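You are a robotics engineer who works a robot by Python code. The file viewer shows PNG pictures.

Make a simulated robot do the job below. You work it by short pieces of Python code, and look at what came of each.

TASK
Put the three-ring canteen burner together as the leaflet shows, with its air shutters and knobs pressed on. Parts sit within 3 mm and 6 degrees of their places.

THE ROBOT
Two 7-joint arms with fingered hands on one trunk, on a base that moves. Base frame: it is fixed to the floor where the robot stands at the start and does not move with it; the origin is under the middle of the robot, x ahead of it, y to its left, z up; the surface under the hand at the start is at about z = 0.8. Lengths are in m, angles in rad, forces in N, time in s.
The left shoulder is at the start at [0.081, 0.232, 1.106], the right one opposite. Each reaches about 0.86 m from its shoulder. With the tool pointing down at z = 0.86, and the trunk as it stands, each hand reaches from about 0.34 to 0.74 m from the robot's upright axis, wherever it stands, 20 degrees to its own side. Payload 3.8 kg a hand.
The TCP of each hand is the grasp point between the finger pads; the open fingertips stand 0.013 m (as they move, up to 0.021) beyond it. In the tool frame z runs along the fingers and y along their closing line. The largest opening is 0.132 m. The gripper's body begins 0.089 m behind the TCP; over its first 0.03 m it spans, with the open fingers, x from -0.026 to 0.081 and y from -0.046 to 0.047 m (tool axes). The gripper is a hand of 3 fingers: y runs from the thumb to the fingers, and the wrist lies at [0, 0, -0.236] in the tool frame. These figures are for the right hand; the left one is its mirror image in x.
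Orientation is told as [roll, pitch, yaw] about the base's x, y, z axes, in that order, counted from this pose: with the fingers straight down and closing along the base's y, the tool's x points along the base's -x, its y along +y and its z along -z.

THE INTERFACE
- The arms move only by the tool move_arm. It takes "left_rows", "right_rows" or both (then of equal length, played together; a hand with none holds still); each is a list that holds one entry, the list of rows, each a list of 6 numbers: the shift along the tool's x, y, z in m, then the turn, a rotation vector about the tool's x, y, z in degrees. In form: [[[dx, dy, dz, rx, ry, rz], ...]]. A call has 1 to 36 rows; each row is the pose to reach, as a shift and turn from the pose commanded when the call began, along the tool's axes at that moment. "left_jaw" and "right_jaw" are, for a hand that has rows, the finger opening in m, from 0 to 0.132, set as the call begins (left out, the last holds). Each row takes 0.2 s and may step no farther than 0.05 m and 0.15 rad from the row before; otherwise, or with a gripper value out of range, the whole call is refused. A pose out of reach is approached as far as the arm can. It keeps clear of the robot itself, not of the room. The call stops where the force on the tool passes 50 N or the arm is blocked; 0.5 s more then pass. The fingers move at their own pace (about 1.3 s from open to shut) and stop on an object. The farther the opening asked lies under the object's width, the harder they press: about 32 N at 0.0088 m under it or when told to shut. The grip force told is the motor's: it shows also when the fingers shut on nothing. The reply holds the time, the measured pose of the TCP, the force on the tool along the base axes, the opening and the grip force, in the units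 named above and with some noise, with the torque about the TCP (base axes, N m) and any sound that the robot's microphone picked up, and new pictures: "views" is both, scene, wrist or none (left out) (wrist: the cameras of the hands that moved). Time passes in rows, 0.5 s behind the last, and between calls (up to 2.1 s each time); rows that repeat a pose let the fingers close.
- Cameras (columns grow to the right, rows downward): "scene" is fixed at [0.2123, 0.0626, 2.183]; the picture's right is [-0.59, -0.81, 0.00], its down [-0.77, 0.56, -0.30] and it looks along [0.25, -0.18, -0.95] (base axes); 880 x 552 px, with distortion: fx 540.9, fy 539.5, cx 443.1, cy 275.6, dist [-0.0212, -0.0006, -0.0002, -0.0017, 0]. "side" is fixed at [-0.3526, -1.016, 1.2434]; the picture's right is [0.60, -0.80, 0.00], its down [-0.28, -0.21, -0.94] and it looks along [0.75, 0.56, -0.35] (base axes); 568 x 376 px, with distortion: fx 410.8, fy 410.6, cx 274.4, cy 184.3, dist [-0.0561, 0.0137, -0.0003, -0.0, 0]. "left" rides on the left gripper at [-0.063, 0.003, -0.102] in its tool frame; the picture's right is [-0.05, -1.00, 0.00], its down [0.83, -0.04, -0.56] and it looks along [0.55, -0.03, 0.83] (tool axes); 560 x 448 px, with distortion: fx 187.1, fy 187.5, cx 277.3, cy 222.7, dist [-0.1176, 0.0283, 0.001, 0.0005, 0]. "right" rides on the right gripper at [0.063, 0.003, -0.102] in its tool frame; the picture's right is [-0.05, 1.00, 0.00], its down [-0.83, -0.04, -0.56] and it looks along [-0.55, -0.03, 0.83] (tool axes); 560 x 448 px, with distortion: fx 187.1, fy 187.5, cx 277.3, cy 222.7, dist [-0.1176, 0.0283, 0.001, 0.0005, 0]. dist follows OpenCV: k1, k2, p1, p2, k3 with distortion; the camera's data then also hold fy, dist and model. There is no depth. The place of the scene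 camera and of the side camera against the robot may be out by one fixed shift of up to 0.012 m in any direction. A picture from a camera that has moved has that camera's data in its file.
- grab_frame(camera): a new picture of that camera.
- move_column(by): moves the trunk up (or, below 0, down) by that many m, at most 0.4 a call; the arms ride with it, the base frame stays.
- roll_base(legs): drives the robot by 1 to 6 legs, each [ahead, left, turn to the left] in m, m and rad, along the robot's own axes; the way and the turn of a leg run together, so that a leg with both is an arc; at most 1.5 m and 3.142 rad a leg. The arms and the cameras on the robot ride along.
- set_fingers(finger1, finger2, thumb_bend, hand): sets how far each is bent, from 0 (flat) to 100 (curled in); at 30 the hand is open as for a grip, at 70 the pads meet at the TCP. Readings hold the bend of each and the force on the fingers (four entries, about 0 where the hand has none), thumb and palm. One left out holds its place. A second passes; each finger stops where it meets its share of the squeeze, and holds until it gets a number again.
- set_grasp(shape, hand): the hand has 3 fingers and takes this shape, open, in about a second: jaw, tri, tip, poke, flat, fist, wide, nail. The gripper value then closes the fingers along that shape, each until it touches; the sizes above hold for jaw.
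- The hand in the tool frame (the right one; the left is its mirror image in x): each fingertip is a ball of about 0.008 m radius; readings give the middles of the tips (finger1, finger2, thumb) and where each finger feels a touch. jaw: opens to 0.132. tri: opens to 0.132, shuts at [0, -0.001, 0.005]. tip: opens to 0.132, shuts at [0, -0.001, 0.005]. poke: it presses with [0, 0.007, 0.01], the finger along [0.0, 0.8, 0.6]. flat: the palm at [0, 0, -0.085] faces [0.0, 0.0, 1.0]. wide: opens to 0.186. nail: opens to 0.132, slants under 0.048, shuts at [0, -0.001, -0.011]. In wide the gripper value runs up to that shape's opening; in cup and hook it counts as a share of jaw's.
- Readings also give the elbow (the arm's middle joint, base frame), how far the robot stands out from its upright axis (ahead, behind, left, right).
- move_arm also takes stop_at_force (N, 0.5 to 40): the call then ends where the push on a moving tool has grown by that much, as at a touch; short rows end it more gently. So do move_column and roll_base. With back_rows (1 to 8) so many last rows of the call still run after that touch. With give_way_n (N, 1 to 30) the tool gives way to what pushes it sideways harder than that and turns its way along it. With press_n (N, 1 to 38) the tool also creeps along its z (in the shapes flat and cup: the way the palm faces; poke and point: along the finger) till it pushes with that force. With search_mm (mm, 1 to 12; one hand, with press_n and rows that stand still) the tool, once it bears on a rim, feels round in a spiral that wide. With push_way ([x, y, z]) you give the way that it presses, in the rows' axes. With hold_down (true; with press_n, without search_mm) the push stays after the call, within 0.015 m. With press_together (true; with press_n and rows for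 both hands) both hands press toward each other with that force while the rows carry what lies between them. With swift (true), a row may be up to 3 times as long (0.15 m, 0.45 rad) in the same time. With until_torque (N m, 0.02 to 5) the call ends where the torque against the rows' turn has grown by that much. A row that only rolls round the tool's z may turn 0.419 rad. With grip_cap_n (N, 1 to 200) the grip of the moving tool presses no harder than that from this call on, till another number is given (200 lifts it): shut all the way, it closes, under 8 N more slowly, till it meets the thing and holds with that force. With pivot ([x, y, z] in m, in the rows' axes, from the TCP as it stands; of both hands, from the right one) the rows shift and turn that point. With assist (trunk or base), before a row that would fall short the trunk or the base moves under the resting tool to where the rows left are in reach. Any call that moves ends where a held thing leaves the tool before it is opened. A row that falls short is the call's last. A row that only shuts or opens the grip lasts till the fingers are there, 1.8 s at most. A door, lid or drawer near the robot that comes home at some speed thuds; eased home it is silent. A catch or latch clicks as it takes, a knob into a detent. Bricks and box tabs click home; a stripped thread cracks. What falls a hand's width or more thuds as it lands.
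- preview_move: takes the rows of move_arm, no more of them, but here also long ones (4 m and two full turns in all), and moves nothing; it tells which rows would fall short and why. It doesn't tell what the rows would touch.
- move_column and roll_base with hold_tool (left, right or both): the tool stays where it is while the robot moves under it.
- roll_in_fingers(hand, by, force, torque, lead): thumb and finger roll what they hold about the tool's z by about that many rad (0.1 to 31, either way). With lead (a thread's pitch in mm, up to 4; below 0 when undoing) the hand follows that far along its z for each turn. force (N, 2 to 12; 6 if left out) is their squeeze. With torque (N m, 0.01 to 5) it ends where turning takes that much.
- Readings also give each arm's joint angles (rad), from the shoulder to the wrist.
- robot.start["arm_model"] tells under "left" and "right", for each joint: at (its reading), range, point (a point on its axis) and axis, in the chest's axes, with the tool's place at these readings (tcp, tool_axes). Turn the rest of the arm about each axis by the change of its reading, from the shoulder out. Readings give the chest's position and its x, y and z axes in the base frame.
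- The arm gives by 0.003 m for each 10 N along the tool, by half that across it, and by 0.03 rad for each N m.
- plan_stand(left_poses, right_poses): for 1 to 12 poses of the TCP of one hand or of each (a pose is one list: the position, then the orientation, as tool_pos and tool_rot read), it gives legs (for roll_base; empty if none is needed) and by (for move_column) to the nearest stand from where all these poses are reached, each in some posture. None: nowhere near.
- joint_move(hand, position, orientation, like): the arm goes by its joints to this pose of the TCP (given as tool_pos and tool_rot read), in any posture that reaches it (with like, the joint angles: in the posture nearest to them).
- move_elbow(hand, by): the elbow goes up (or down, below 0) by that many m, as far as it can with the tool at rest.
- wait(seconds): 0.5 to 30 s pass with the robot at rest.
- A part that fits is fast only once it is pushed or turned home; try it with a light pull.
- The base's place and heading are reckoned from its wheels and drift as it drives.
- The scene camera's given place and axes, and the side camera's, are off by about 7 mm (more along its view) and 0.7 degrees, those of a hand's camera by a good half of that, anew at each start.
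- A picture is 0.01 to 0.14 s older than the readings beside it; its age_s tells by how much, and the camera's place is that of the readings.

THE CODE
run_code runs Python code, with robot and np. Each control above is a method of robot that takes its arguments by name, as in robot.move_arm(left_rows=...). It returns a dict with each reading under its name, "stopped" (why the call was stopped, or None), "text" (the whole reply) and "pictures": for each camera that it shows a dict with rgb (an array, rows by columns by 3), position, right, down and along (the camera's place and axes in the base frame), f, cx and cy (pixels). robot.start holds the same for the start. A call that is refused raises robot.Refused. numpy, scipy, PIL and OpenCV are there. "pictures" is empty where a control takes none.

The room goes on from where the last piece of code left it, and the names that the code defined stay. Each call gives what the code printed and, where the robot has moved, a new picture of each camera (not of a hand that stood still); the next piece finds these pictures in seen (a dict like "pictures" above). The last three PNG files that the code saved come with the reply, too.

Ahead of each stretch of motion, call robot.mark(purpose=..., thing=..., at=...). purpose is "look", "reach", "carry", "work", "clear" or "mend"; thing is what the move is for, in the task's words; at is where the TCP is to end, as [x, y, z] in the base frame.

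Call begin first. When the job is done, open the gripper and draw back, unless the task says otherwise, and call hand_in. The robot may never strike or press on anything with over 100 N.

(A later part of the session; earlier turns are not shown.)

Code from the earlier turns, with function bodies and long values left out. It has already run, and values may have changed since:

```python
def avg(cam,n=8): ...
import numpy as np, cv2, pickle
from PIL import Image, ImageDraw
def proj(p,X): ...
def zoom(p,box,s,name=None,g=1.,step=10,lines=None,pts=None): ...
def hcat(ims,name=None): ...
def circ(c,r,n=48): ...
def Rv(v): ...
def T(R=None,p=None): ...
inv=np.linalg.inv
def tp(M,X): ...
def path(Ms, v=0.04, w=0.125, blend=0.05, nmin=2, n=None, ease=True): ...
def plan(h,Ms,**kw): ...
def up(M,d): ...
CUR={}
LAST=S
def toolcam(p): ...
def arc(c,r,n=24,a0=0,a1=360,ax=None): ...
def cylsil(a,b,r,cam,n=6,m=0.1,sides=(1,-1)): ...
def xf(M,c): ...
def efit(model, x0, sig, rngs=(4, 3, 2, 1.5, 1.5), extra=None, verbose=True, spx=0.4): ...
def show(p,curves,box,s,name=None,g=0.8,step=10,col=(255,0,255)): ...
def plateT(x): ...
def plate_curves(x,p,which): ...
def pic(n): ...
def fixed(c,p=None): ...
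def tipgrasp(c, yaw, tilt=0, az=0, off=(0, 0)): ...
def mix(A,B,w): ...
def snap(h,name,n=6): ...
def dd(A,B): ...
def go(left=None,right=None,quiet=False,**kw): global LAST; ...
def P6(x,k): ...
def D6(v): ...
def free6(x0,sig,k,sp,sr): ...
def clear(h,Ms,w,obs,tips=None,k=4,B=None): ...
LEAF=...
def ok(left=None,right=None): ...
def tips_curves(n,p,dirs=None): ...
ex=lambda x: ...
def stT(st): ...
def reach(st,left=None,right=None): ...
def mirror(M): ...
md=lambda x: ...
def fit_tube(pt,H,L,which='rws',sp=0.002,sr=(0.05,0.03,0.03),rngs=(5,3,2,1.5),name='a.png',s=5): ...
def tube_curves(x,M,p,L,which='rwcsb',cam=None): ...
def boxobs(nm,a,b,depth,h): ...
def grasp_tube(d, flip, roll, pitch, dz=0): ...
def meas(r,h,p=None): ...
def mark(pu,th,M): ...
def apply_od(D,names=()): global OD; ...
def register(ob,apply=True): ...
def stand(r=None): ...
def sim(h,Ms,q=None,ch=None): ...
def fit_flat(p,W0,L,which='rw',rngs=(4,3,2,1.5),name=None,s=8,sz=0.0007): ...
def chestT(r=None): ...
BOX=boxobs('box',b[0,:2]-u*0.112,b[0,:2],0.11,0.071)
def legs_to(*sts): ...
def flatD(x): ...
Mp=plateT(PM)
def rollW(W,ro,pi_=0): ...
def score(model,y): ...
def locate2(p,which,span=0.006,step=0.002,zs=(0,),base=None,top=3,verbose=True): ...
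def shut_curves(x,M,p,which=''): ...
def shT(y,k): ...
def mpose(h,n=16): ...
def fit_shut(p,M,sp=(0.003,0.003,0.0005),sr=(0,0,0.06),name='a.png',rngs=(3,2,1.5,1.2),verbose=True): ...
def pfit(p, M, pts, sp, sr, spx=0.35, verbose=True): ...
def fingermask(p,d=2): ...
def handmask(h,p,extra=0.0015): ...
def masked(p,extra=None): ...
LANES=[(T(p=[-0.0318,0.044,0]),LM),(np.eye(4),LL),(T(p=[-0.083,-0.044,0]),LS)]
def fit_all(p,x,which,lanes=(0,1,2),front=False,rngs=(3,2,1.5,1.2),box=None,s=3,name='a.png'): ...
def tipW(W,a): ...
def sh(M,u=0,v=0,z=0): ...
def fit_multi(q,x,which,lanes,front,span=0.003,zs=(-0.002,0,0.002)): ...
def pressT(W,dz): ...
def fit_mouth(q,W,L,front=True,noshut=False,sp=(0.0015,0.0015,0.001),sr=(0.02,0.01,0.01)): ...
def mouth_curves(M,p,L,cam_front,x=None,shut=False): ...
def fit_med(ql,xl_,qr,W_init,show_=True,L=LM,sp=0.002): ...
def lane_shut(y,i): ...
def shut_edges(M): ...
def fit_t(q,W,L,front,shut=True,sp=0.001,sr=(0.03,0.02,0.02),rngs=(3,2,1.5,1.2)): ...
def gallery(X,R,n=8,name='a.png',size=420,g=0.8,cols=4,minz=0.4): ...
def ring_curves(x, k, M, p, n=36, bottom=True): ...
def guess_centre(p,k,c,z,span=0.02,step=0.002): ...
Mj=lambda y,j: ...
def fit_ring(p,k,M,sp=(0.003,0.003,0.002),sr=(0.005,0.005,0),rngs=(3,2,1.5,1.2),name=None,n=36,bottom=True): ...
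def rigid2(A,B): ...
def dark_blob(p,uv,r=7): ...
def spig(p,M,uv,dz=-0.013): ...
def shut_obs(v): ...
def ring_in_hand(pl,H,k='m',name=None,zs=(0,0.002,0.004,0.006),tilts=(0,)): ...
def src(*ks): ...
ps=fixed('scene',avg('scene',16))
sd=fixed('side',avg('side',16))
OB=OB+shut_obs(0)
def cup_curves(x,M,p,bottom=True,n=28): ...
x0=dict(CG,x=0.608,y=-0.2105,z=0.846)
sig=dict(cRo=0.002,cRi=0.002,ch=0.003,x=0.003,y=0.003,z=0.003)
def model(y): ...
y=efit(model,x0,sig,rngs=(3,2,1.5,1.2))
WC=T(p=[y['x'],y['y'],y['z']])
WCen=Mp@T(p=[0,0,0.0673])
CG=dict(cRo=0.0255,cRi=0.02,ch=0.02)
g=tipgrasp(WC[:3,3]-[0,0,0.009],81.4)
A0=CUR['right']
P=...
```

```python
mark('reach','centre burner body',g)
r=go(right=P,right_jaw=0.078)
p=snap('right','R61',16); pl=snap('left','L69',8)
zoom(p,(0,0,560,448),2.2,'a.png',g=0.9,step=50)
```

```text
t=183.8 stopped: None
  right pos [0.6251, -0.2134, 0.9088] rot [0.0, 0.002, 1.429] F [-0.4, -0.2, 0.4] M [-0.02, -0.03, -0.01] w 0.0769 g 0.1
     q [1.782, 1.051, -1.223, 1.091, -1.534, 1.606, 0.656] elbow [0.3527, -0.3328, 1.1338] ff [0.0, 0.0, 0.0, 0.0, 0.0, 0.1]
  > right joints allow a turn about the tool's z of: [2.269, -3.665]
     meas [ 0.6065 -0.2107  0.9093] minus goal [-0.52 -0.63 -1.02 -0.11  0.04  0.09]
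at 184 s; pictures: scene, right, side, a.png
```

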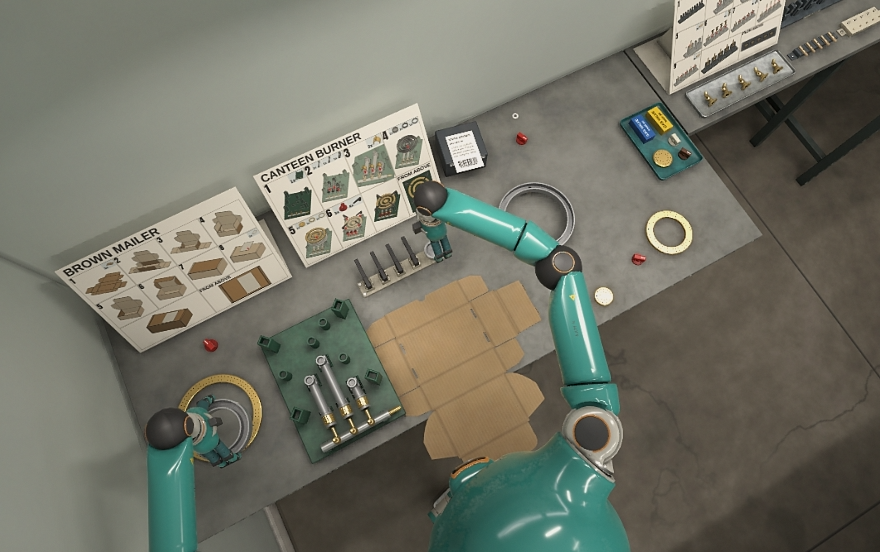

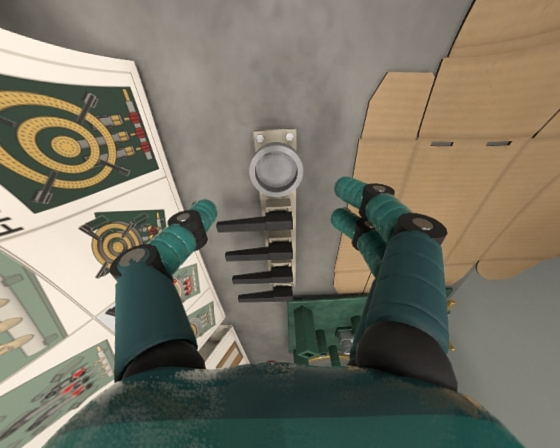

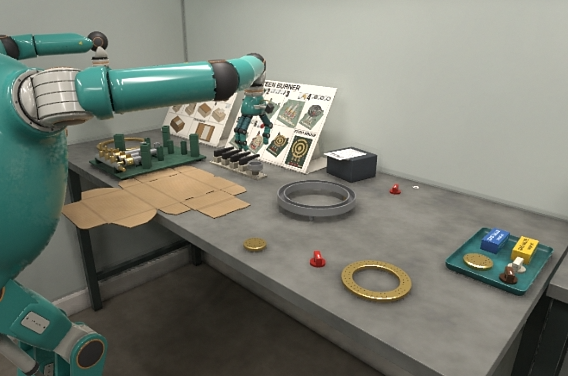

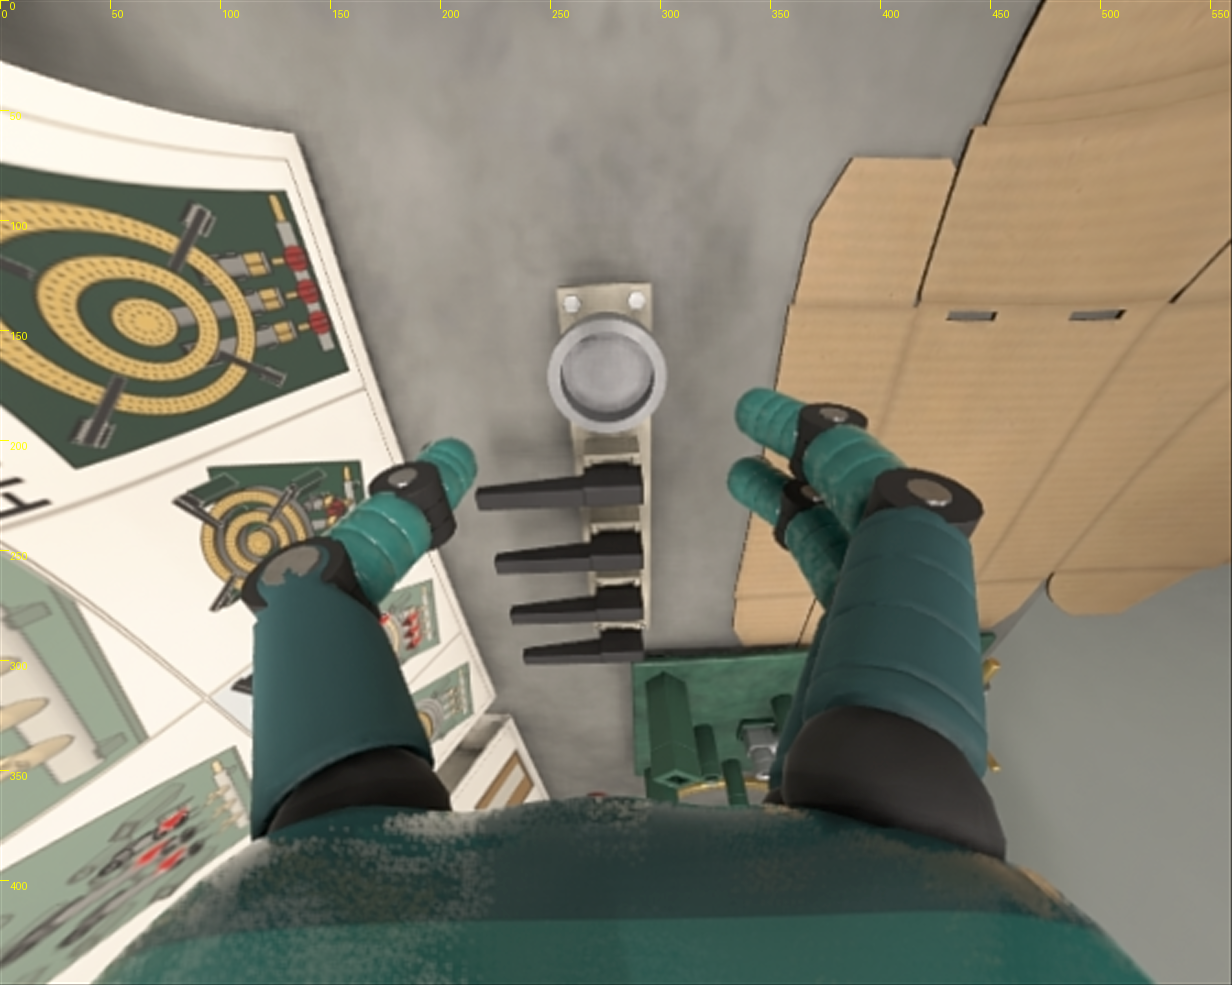

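```python
p=snap('right','R61',40); q=masked(p)
zoom(p,(100,80,170,170),12,'a.png',g=0.9)
x0=dict(CG,x=WC[0,3],y=WC[1,3],z=WC[2,3]); sig=dict(cRo=0.002,cRi=0.002,x=0.003,y=0.003,z=0.001)
model=lambda y:cup_curves(y,T(p=[y['x'],y['y'],y['z']]),q)
y=efit(model,x0,sig,rngs=(4,3,2,1.5,1.2)); show(q,[c for _,_,c,_ in model(y)],(205,120,315,310),5,'b.png')
# rectified leaflet
print(LEAF)
def leafview(p,c,w,h,res,yaw=-8.6,lean=None):
    M=LEAF[0][2]
    return M
```

```text
cRo=0.0251(0.0002) cRi=0.0199(0.0002) x=0.6050(0.0001) y=-0.2128(0.0004) z=0.8447(0.0010)
  n 56 median px 0.09 in 0.7px 1.0
[('leaf', <function sd_box at 0x7fc38d7fe840>, array([[ 0.8773,  0.1132,  0.4665,  0.8554],
       [-0.1   ,  0.9936, -0.0531,  0.2   ],
       [-0.4695,  0.    ,  0.8829,  0.9344],
       [ 0.    ,  0.    ,  0.    ,  1.    ]]), (array([0.002, 0.6  , 0.15 ]),))]
at 184 s; pictures: a.png, b.png
```

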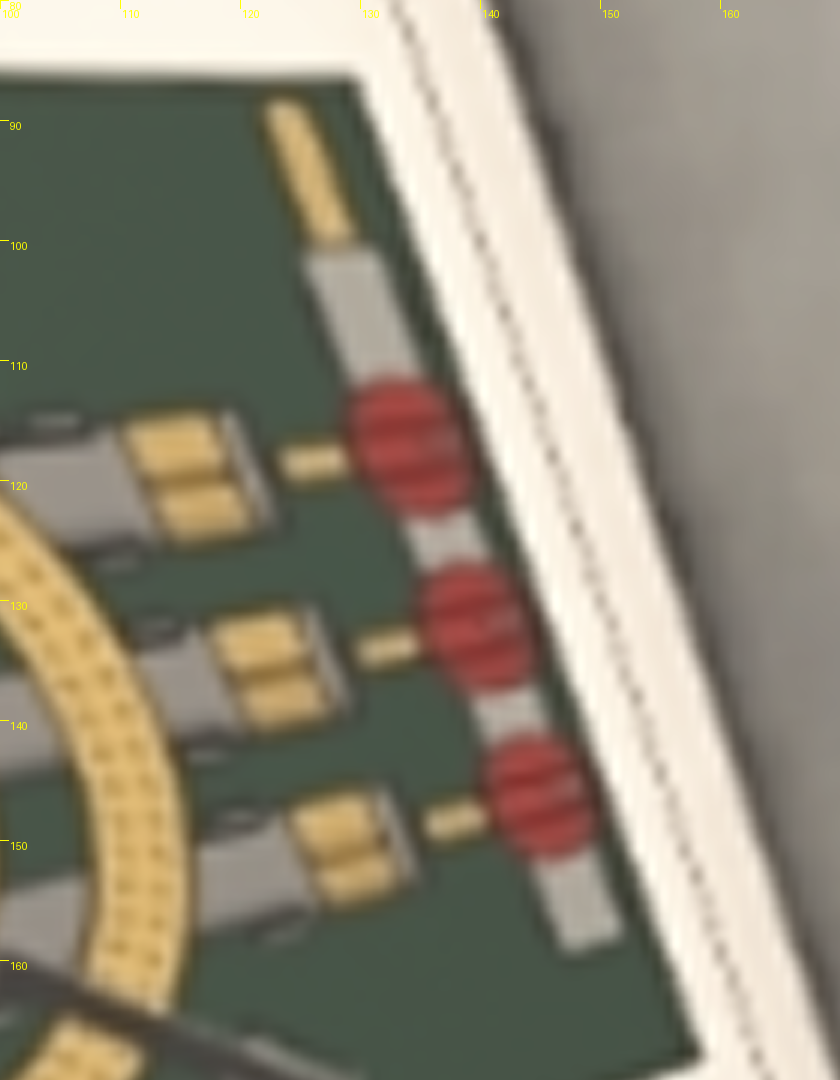

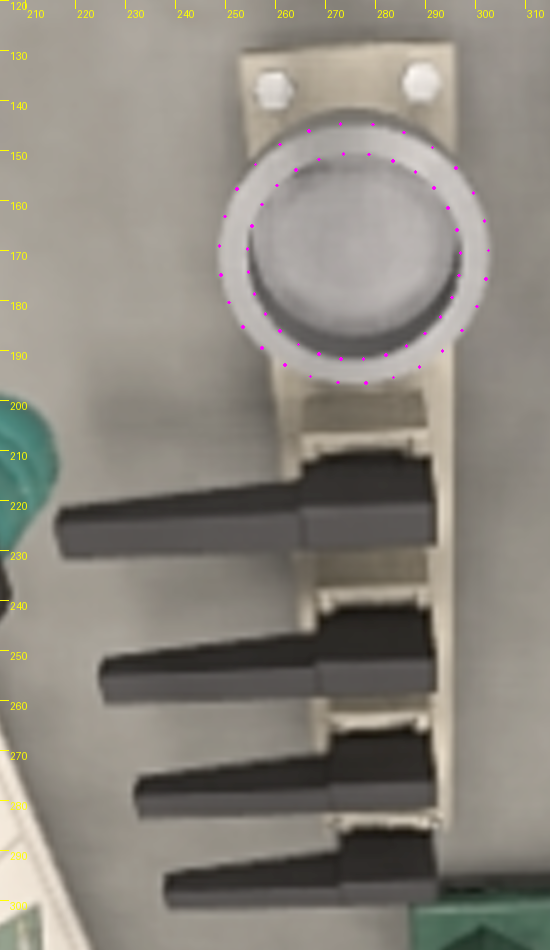

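```python
CG=dict(cRo=0.025,cRi=0.0199,ch=0.02); WC=T(p=[y['x'],y['y'],y['z']])
A=p['rgb'][105:155,125:152].astype(float); gch=A[...,1]
im=Image.fromarray(np.uint8(np.clip((gch-50)*4,0,255))).resize((27*16,50*16),Image.BICUBIC); im.convert('RGB').save('a.png')
g=tipgrasp(WC[:3,3]-[0,0,0.0095],81.4,off=(0,0.0012))
P=plan('right',[up(g,0.03),g],v=0.025); print(len(P))
ok(right=P)
mark('reach','centre burner body',g)
r=go(right=P,right_jaw=0.066)
p=snap('right','R62',20); q=masked(p)
x0=dict(CG,x=WC[0,3],y=WC[1,3],z=WC[2,3]); sig=dict(x=0.003,y=0.003,z=0.002)
y=efit(model,x0,sig,rngs=(4,3,2,1.5,1.2)); show(q,[c for _,_,c,_ in model(y)],(190,140,360,320),5,'b.png')
print(tp(inv(CUR['right']),[y['x'],y['y'],y['z']])*1e3,r['right_fingertips'])
```

```text
5
every row is in reach
t=185.1 stopped: None
  right pos [0.624, -0.216, 0.8402] rot [0.0, 0.002, 1.429] F [-1.0, 0.1, -0.7] M [0.02, 0.03, -0.02] w 0.0654 g 0.0
     q [1.672, 1.021, -1.243, 1.086, -1.569, 1.485, 0.649] elbow [0.3544, -0.333, 1.1011] ff [0.1, 0.0, 0.0, 0.1, 0.0, 0.0]
  > right joints allow a turn about the tool's z of: [2.269, -3.665]
     meas [ 0.6054 -0.2137  0.8396] minus goal [-0.75 -0.72 -0.12 -0.1   0.09  0.17] 
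x=0.6049(0.0001) y=-0.2125(0.0002) z=0.8441(0.0003)
  n 56 median px 0.07 in 0.7px 1.0
[-0.3318  1.3132 -4.3842] [[0.0122, 0.0408, 0.0049], [-0.0116, 0.0414, 0.0049], [0.0002, -0.0419, 0.0041]]
at 185 s; pictures: scene, right, side, a.png, b.png
```

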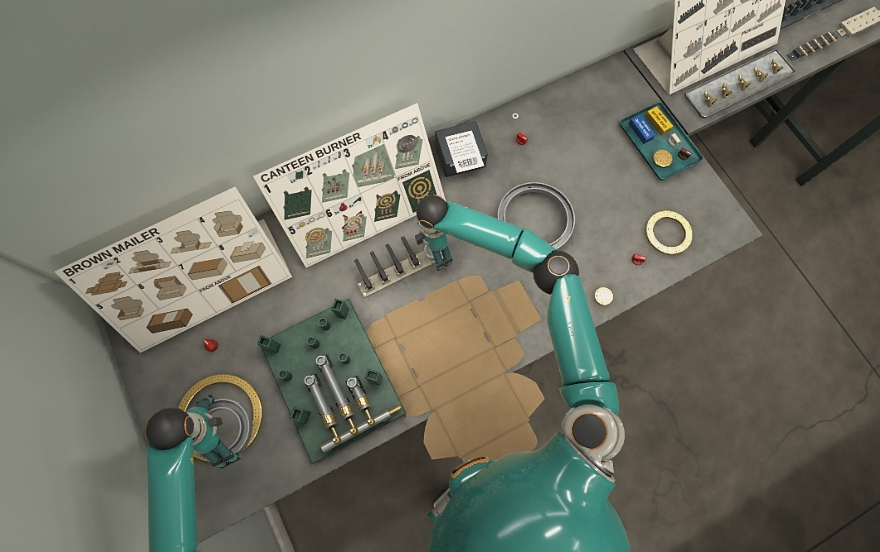

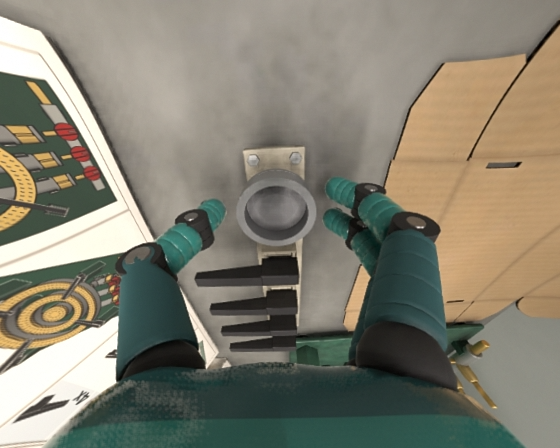

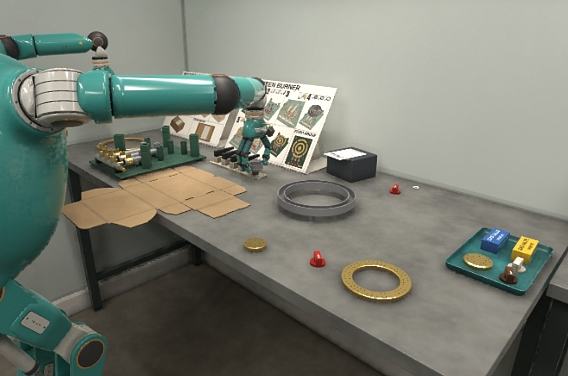

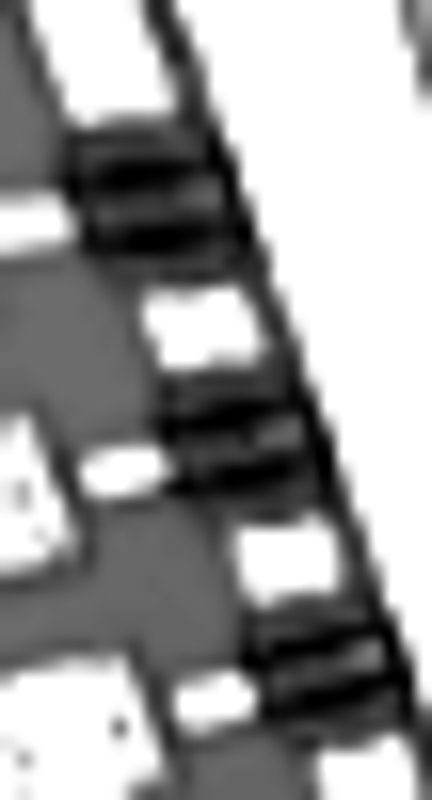

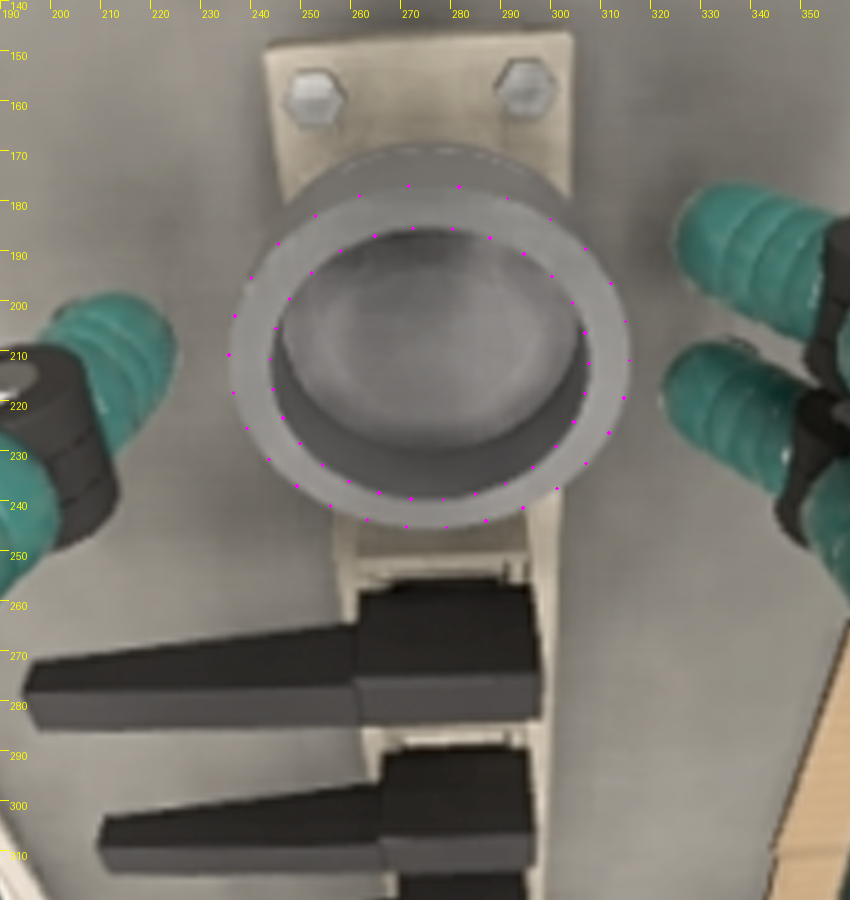

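```python
zoom(p,(0,80,130,230),7,'a.png',g=0.9)
r=go(right=[CUR['right']],right_jaw=0.036,grip_cap_n=20)
p=snap('right','R63',10); q=masked(p)
y=efit(model,x0,sig,rngs=(4,3,2,1.5,1.2))
print(tp(inv(CUR['right']),[y['x'],y['y'],y['z']])*1e3,r['right_fingertips'],r.get('right_touch'))
```

```text
t=186.2 stopped: None
  right pos [0.6241, -0.2161, 0.8405] rot [0.0, 0.002, 1.429] F [-0.4, -0.1, -0.7] M [0.02, -0.01, 0.02] w 0.0422 g 20.3
     q [1.672, 1.023, -1.243, 1.087, -1.567, 1.485, 0.651] elbow [0.3541, -0.3348, 1.1006] ff [8.5, 8.4, 0.0, 0.0, 16.6, 0.0]
  > right joints allow a turn about the tool's z of: [2.269, -3.665]
     meas [ 0.6055 -0.2139  0.8399] minus goal [-0.69 -0.86  0.2  -0.08  0.06  0.15] 
x=0.6042(0.0001) y=-0.2118(0.0002) z=0.8438(0.0004)
  n 45 median px 0.19 in 0.7px 0.98
[-0.9345  2.1452 -4.1092] [[0.0118, 0.0302, 0.0053], [-0.0119, 0.0299, 0.0048], [0.0002, -0.0296, 0.0037]] [[0.01, 0.0242, 0.005], [-0.0096, 0.0249, 0.0065], [-0.0011, -0.0229, 0.0042]]
at 186 s; pictures: scene, right, side, a.png
```

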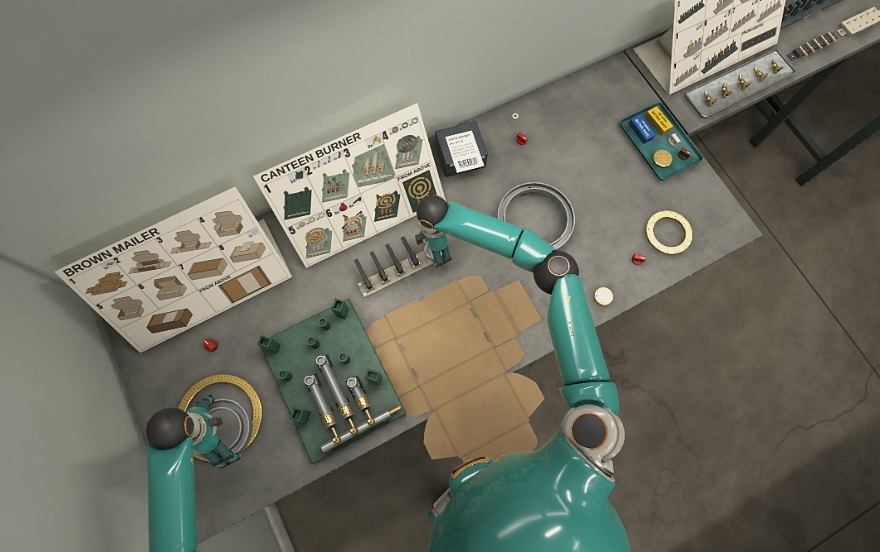

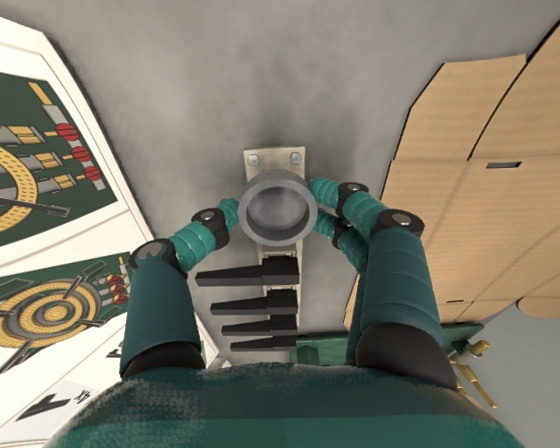

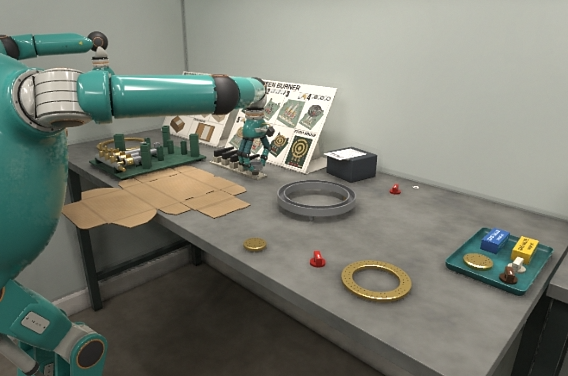

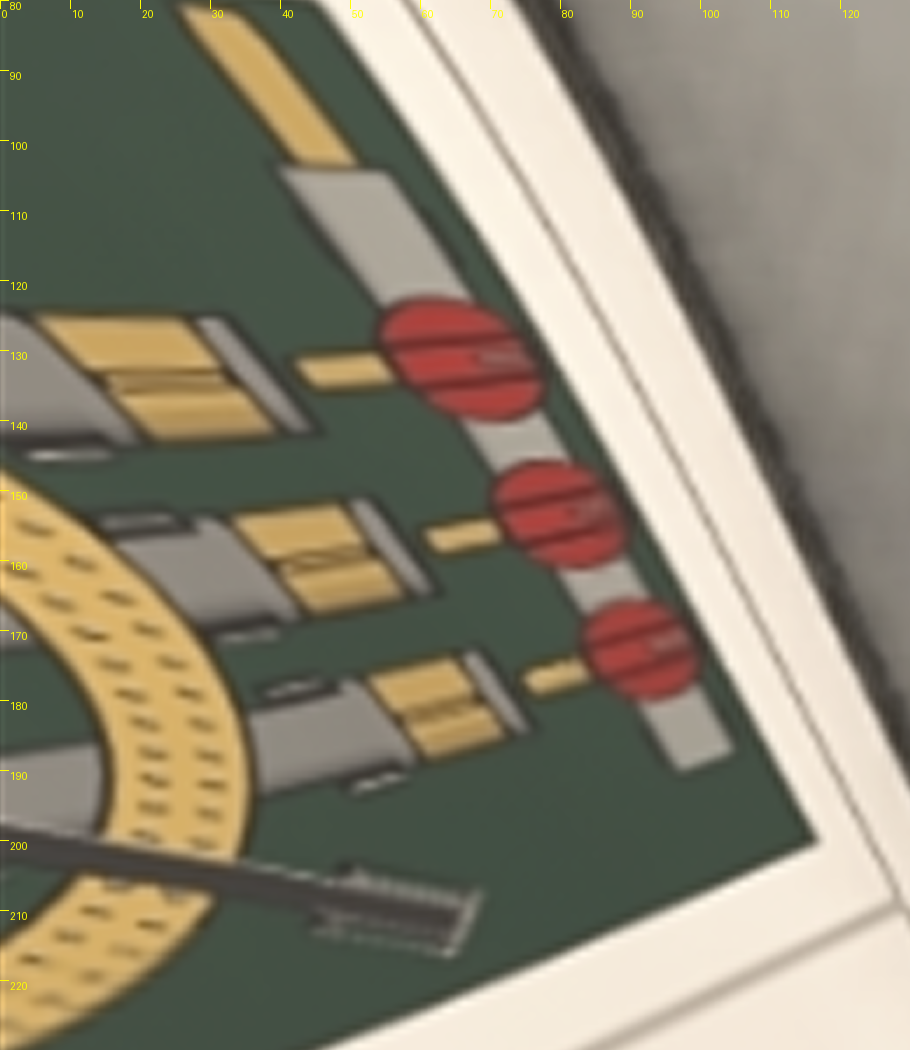

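```python
HCn=T(np.diag([1.,-1,-1]),tp(inv(CUR['right']),[y['x'],y['y'],y['z']]))
A0=CUR['right'].copy()
gC=T(A0[:3,:3],WCen[:3,3]-A0[:3,:3]@HCn[:3,3]); print(gC[:3,3])
P=plan('right',[up(A0,0.06),T(A0[:3,:3],[0.585,-0.12,0.955]),T(A0[:3,:3],[0.54,0.12,0.958]),up(gC,0.062)],v=0.045,w=0.14,blend=0.03)
P=[up(A0,0.004),up(A0,0.016)]+[M for M in P if M[2,3]>A0[2,3]+0.028]
Bc=np.array([[0,0,0.006,0.027],[0,0,0.024,0.007]])
print(len(P),clear('right',P,0.045,OB),clear('right',P,0.045,OB,B=Bc)); print(np.array([M[:3,3] for M in P]).round(3)[:6])
ok(right=P)
mark('carry','centre burner body',gC)
r=go(right=P)
p=snap('right','R64',10); pl=snap('left','L70',10)
zoom(p,(100,20,460,370),3,'a.png',g=0.8,step=20)
```

```text
[0.5344 0.1788 0.8796]
14 [('q1', 52.5), ('r3', 65.9), ('longris', 67.7), ('medris', 68.4)] [('longris', 45.2), ('q1', 45.4), ('r1', 55.8), ('r3', 55.9)]
[[ 0.606 -0.213  0.844]
 [ 0.606 -0.213  0.856]
 [ 0.606 -0.213  0.882]
 [ 0.601 -0.191  0.913]
 [ 0.593 -0.155  0.934]
 [ 0.585 -0.117  0.953]]
every row is in reach
t=189.5 stopped: None
  right pos [0.5501, 0.1747, 0.9411] rot [0.0, 0.004, 1.429] F [-0.6, 0.1, -1.0] M [0.0, -0.03, -0.02] w 0.042 g 19.8
     q [2.089, 0.213, -1.265, 0.677, -1.532, 1.651, 1.129] elbow [0.3627, -0.0551, 1.155] ff [8.3, 9.4, 0.0, 0.1, 17.3, 0.0]
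  > right joints allow a turn about the tool's z of: [1.745, -4.014]
     meas [0.5343 0.1785 0.9423] minus goal [-0.08 -0.26  0.71 -0.19  0.07  0.17]
at 189 s; pictures: scene, right, side, a.png
```

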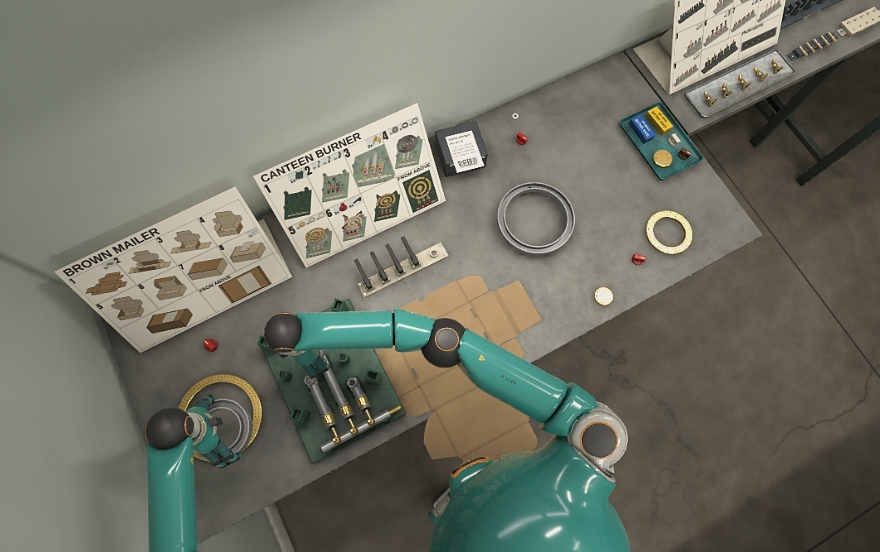

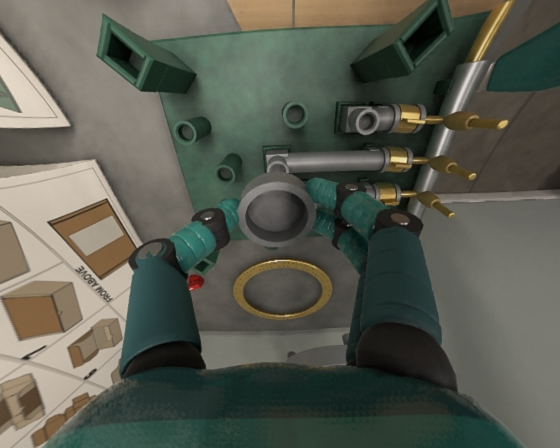

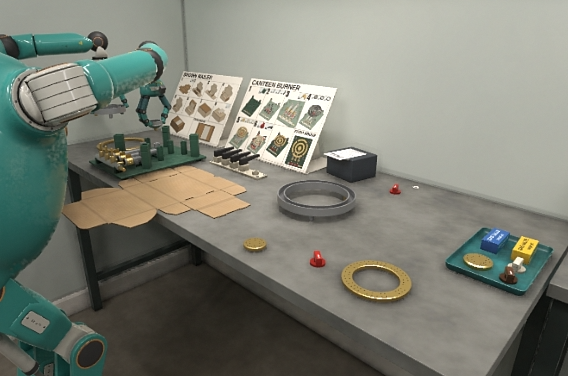

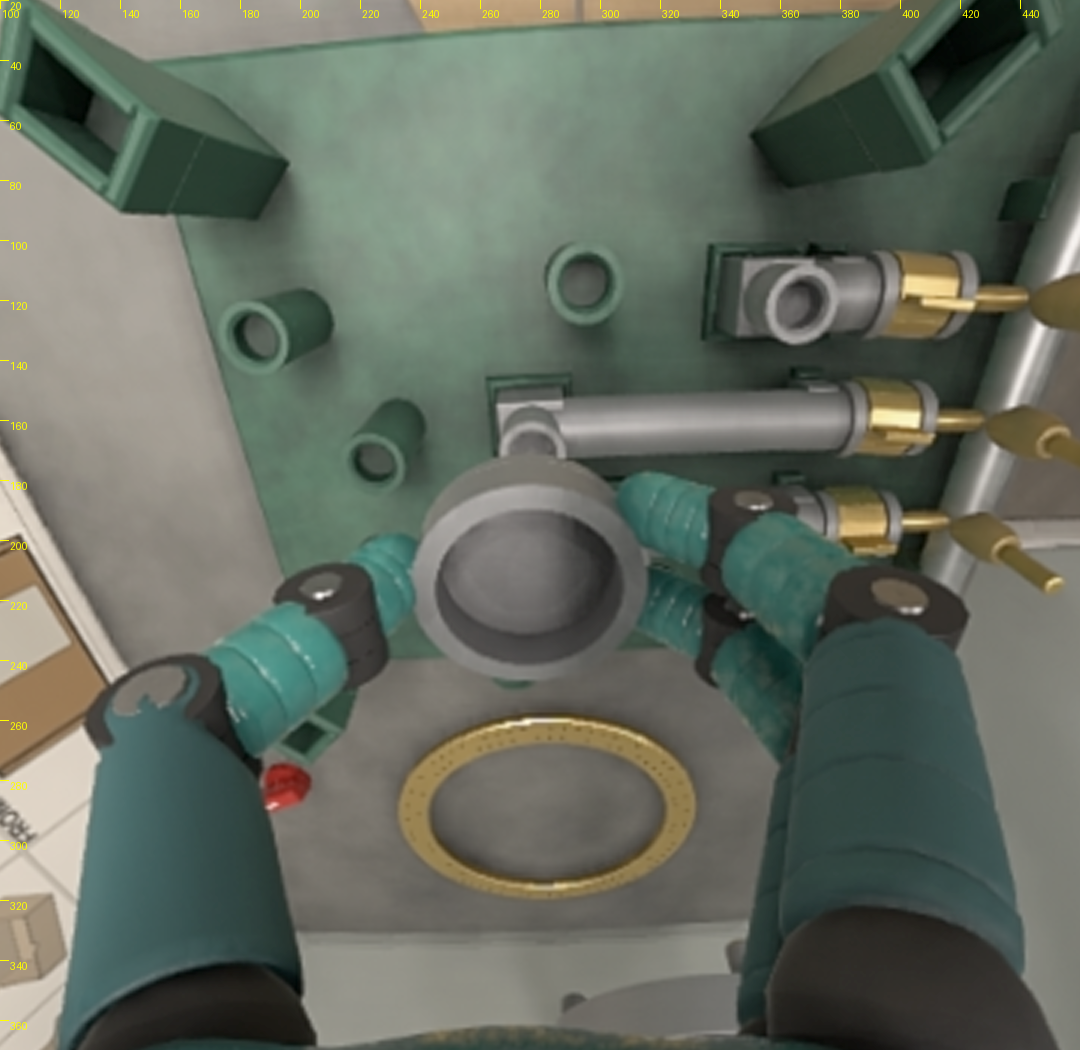

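```python
def cup_in_hand(p,H,name=None):
    qt=toolcam(p); qt['mask']=masked(p)['mask']; qt['az']=None
    d=tp(inv(H),qt['position']); qt['az']=np.rad2deg(np.arctan2(d[1],d[0])); qt['rho']=1
    x0=dict(CG); sig={}; free6(x0,sig,'t',0.003,(0.08,0.08,0))
    def model(y):
        M=H@D6(P6(y,'t')); o=[(arc([0,0,0],y['cRo'],32),0),(arc([0,0,0],y['cRi'],32),1),(arc([0,0,-y['ch']],y['cRo'],10,qt['az']-40,qt['az']+40),0)]
        return [('c',qt,xf(M,c),pol) for c,pol in o]
    y=efit(model,x0,sig,rngs=(6,4,3,2,1.5,1.2)); H2=H@D6(P6(y,'t'))
    im=show(qt,[c for _,_,c,_ in model(y)],(225,150,330,255),6,name)
    return H2,im
Ha,ia=cup_in_hand(pic('R63'),HCn); Hb,ib=cup_in_hand(p,T(p=[-0.002,0,0])@HCn); hcat([ia,ib],'b.png'); print(dd(Ha,HCn),dd(Hb,HCn)); print(LAST['right_fingertips'])
def hullmask(p,X,k=1.06):
    uv=proj(p,X); hull=cv2.convexHull(np.float32(uv))[:,0]; cc=hull.mean(0); return cc+(hull-cc)*k
Wc=CUR['right']@Hb
q=masked(p,[hullmask(p,tp(Wc,np.r_[circ([0,0,0],0.025),circ([0,0,-0.02],0.025)]))])
which=['q1','q3','r1','r2','r3','nob']
x=locate2(q,which,span=0.004,step=0.002)
def riser_model(y,q,which,lanes):
    o=plate_curves(y,q,which)
    for i in lanes: o+=mouth_curves(plateT(y)@T(p=[y['du%d'%i],y['dv%d'%i],0.0005])@LANES[i][0],q,LANES[i][1],False,shut=True)
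    return o
def fit_pl(q,x,which,lanes,name='a.png',box=(100,20,460,260),s=3.5):
    x0=dict(x); x0.setdefault('prx',0); x0.setdefault('pry',0); sig=dict(px=0.003,py=0.003,pz=0.002,pa=0.01,prx=0.004,pry=0.004)
    for i in lanes: x0['du%d'%i]=0.; x0['dv%d'%i]=0.; sig['du%d'%i]=0.0006; sig['dv%d'%i]=0.0006
    y=efit(lambda y:riser_model(y,q,which,lanes),x0,sig,rngs=(3,2,1.5,1.2))
    if name: show(q,[c for _,_,c,_ in riser_model(y,q,which,lanes)],box,s,name)
    return y
y=fit_pl(q,x,which,(1,2)); print(dd(plateT(y),Mp))
hole=tp(plateT(y),[y['du1'],y['dv1'],0.0473]); tip=tp(Wc,[0,0,-0.033]); print('tip-hole',(tip-hole)*1e3,'axis',Wc[:3,2])
```

```text
t0=-0.0008(0.0003) t1=0.0000(0.0002) t2=-0.0014(0.0005) t3=0.0270(0.0163) t4=0.0294(0.0122)
  n 57 median px 0.23 in 0.7px 0.98
t0=-0.0001(0.0003) t1=0.0007(0.0001) t2=-0.0007(0.0006) t3=0.0258(0.0134) t4=-0.0323(0.0131)
  n 51 median px 0.1 in 0.7px 0.94
[-0.8  -0.04  1.44  1.55 -1.68  0.  ] [-2.09 -0.71  0.71  1.48  1.85  0.  ]
[[0.0115, 0.0282, 0.005], [-0.0119, 0.0299, 0.0048], [-0.0003, -0.0285, 0.0034]]
[(np.float64(137.6), array([-0.94, -0.22, -1.09, -0.02,  0.09, -0.2 ])), (np.float64(137.4), array([-0.93, -0.2 , -1.07, -0.01,  0.09, -0.21])), (np.float64(137.3), array([-0.95, -0.19, -1.07, -0.01,  0.1 , -0.2 ]))]
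px=0.5314(0.0001) py=0.1797(0.0001) pz=0.8152(0.0002) pa=-0.1536(0.0007) prx=-0.0021(0.0021) pry=0.0007(0.0019) du1=0.0001(0.0003) dv1=-0.0004(0.0002) du2=-0.0004(0.0002) dv2=0.0001(0.0002)
  n 301 median px 0.28 in 0.7px 0.9
[-0.98 -0.31 -1.23 -0.12  0.04 -0.19]
tip-hole [ 2.5833  1.3618 49.5426] axis [-0.0206  0.0357  0.9991]
at 189 s; pictures: b.png, a.png
```

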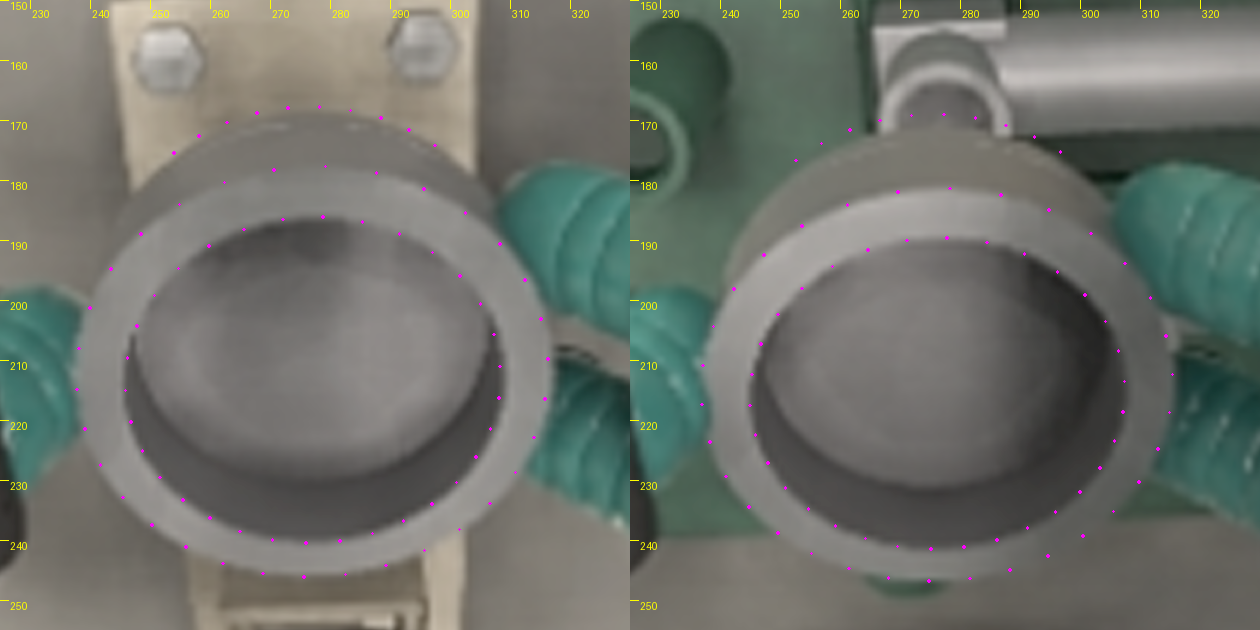

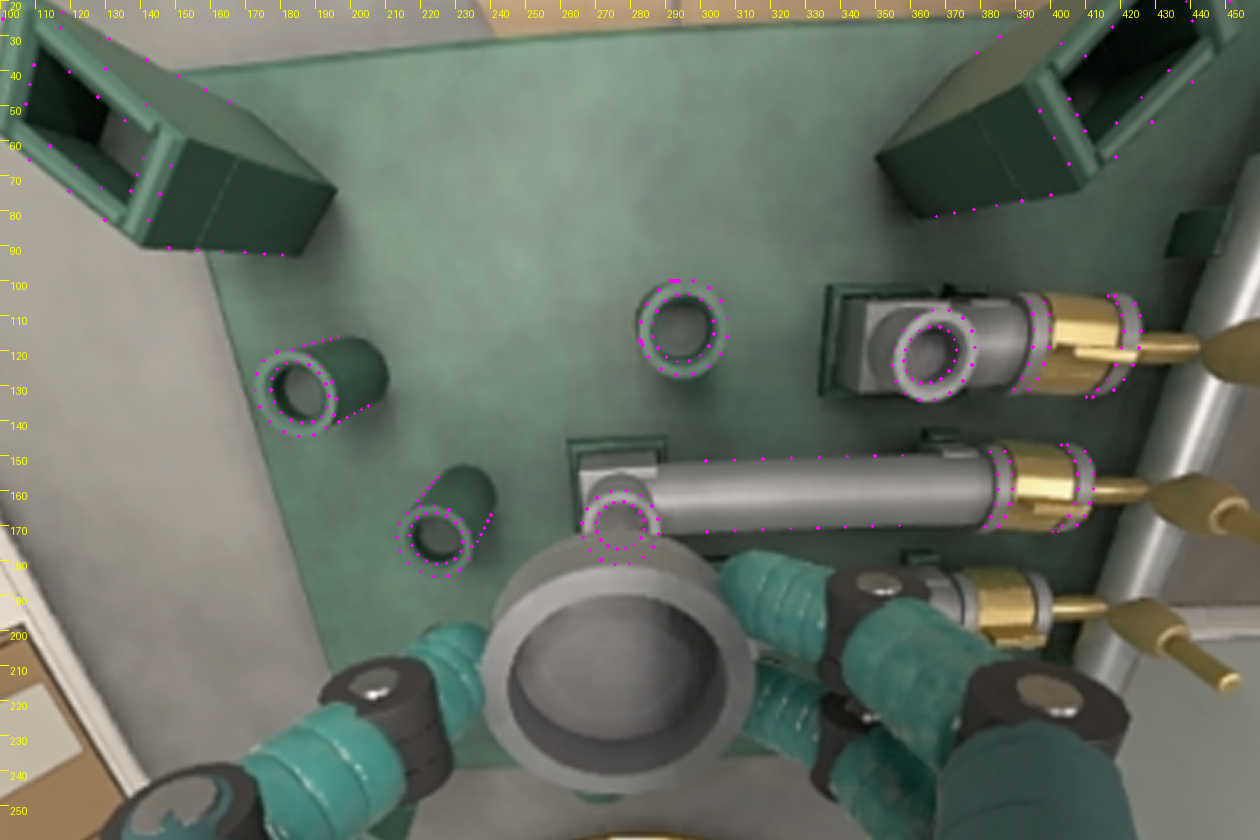

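```python
def cupm(y,M,qt,az):
    o=[(arc([0,0,0],y['cRo'],32),0),(arc([0,0,0],y['cRi'],32),1),(arc([0,0,-y['ch']],y['cRo'],12,az-45,az+45),0),(arc([0,0,-y['cf']],y['cRi'],14,az+110,az+250),0)]
    return [('c',qt,xf(M,c),pol) for c,pol in o]
q62=masked(pic('R62')); x0=dict(CG,cf=0.013,ch=0.018,x=0.6049,y=-0.2125,z=0.8441); sig=dict(x=0.001,y=0.001,z=0.001,ch=0.003,cf=0.003)
md=lambda y:cupm(y,T(p=[y['x'],y['y'],y['z']]),q62,261)
yy=efit(md,x0,sig,rngs=(4,3,2,1.5,1.2)); ia=show(q62,[c for _,_,c,_ in md(yy)],(225,150,330,255),6)
CG.update(ch=yy['ch'],cf=yy['cf'])
def cup_in_hand(p,H,name=None):
    qt=toolcam(p); qt['mask']=masked(p)['mask']
    d=tp(inv(H),qt['position']); az=np.rad2deg(np.arctan2(d[1],d[0]))
    x0=dict(CG); sig={}; free6(x0,sig,'t',0.003,(0.08,0.08,0))
    model=lambda y:cupm(y,H@D6(P6(y,'t')),qt,az)
    y=efit(model,x0,sig,rngs=(3,2,1.5,1.2)); H2=H@D6(P6(y,'t'))
    im=show(qt,[c for _,_,c,_ in model(y)],(225,150,330,255),6,name)
    return H2,im
Hb2,ib=cup_in_hand(p,T(p=Hb[:3,3])@T(HCn[:3,:3])); hcat([ia,ib],'b.png'); print(dd(Hb2,HCn))
Wc=CUR['right']@Hb2; tip=tp(Wc,[0,0,-0.033]); print('tip-hole',(tip-hole)*1e3,'axis',Wc[:3,2])
```

```text
x=0.6049(0.0001) y=-0.2125(0.0002) z=0.8441(0.0003) ch=0.0160(0.0006) cf=0.0119(0.0003)
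  n 90 median px 0.09 in 0.7px 1.0
t0=0.0002(0.0002) t1=-0.0000(0.0001) t2=0.0003(0.0004) t3=0.0240(0.0103) t4=-0.0373(0.0079)
  n 69 median px 0.07 in 0.7px 1.0
[-1.93 -0.68  0.42  1.38  2.14  0.  ]
tip-hole [ 2.4392  1.0484 49.8363] axis [-0.0182  0.0404  0.999 ]
at 189 s; pictures: b.png
```

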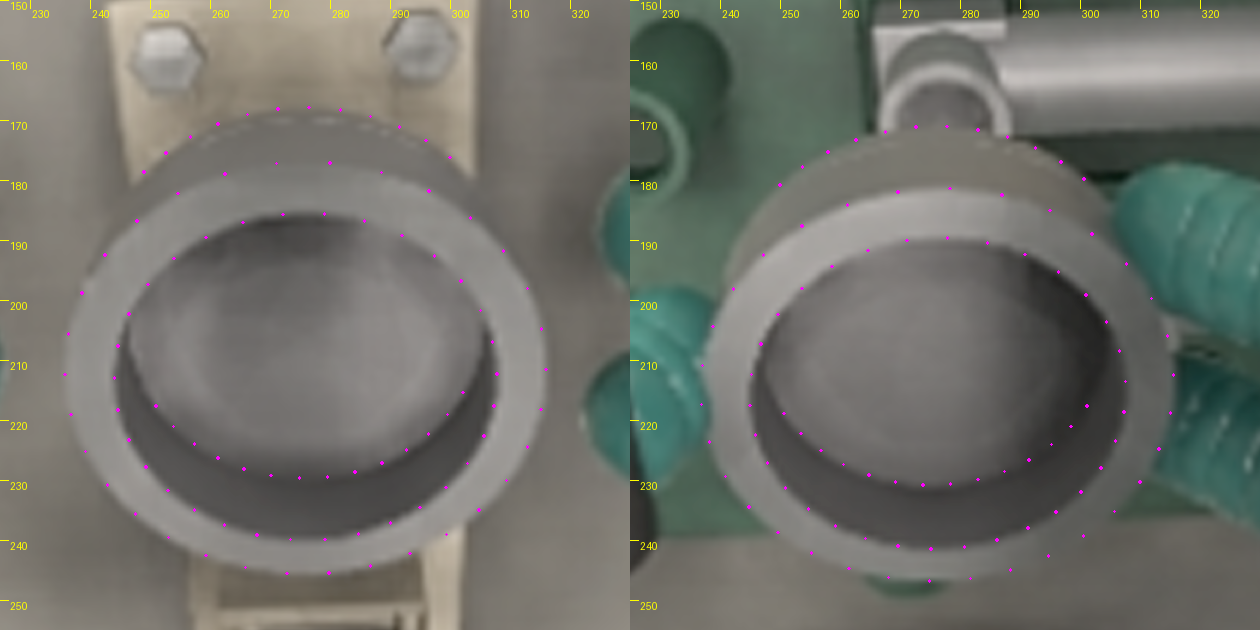

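```python
def level(Wc,pos):
    a=np.cross(Wc[:3,2],[0,0,1]); R=Rv(a/np.linalg.norm(a)*np.arcsin(np.linalg.norm(a)))
    return T(R@Wc[:3,:3],pos)
Wg=level(Wc,hole+[0,0,0.020]); gC=Wg@inv(Hb2); print(dd(gC,CUR['right']))
P=plan('right',[up(gC,0.04),up(gC,0.018)],v=0.02,blend=0.01); print(len(P))
r=go(right=P)
p=snap('right','R65',10); pl=snap('left','L71',10)
Hb3,ib=cup_in_hand(p,Hb2); print(dd(Hb3,Hb2)); Wc=CUR['right']@Hb3
q=masked(p,[hullmask(p,tp(Wc,np.r_[circ([0,0,0],0.025),circ([0,0,-0.018],0.025)]))])
y2=dict(y); y2=locate2(q,which,span=0.002,step=0.002,base=y); y2=fit_pl(q,y2,which,(2,),box=(100,0,480,260),s=3); print(dd(plateT(y2),plateT(y)))
hole2=tp(plateT(y2),[y['du1'],y['dv1'],0.0473]); tip=tp(Wc,[0,0,-0.033]); print('tip-hole',(tip-hole2)*1e3,'axis',Wc[:3,2])
zoom(pl,(255,255,345,335),9,'b.png',g=0.7)
```

```text
[ -1.91  -2.23 -62.94   2.32   1.04   0.  ]
5
t=190.9 stopped: None
  right pos [0.549, 0.1733, 0.8977] rot [0.023, -0.034, 1.43] F [0.4, 0.2, -1.3] M [0.01, 0.06, -0.03] w 0.0421 g 19.9
     q [1.998, 0.244, -1.274, 0.757, -1.543, 1.569, 1.152] elbow [0.3731, -0.0724, 1.1274] ff [7.8, 11.2, 0.0, 0.0, 18.4, 0.0]
  > right joints allow a turn about the tool's z of: [1.745, -4.014]
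     meas [0.5327 0.1758 0.8977] minus goal [ 0.24 -0.74  1.08 -0.14  0.04  0.22] 
t0=0.0000(0.0002) t1=0.0002(0.0001) t2=-0.0000(0.0004) t3=-0.0002(0.0108) t4=0.0126(0.0078)
  n 69 median px 0.07 in 0.7px 1.0
[ 0.01 -0.2   0.01 -0.01 -0.72 -0.02]
[(np.float64(100.8), array([-1.69,  0.22, -0.94, -0.03,  0.11, -0.23])), (np.float64(100.7), array([-1.69,  0.21, -0.94, -0.03,  0.11, -0.23])), (np.float64(98.6), array([-1.34,  0.26, -1.31, -0.03, -0.05, -0.26]))]
px=0.5307(0.0001) py=0.1802(0.0001) pz=0.8154(0.0002) pa=-0.1542(0.0007) prx=-0.0012(0.0020) pry=0.0006(0.0020) du2=-0.0009(0.0002) dv2=-0.0001(0.0002)
  n 201 median px 0.32 in 0.7px 0.82
[-0.76  0.49  0.26  0.06 -0.01 -0.03]
tip-hole [ 1.016  -0.0752  4.7354] axis [-0.0017 -0.0125  0.9999]
at 191 s; pictures: scene, right, side, a.png, b.png
```

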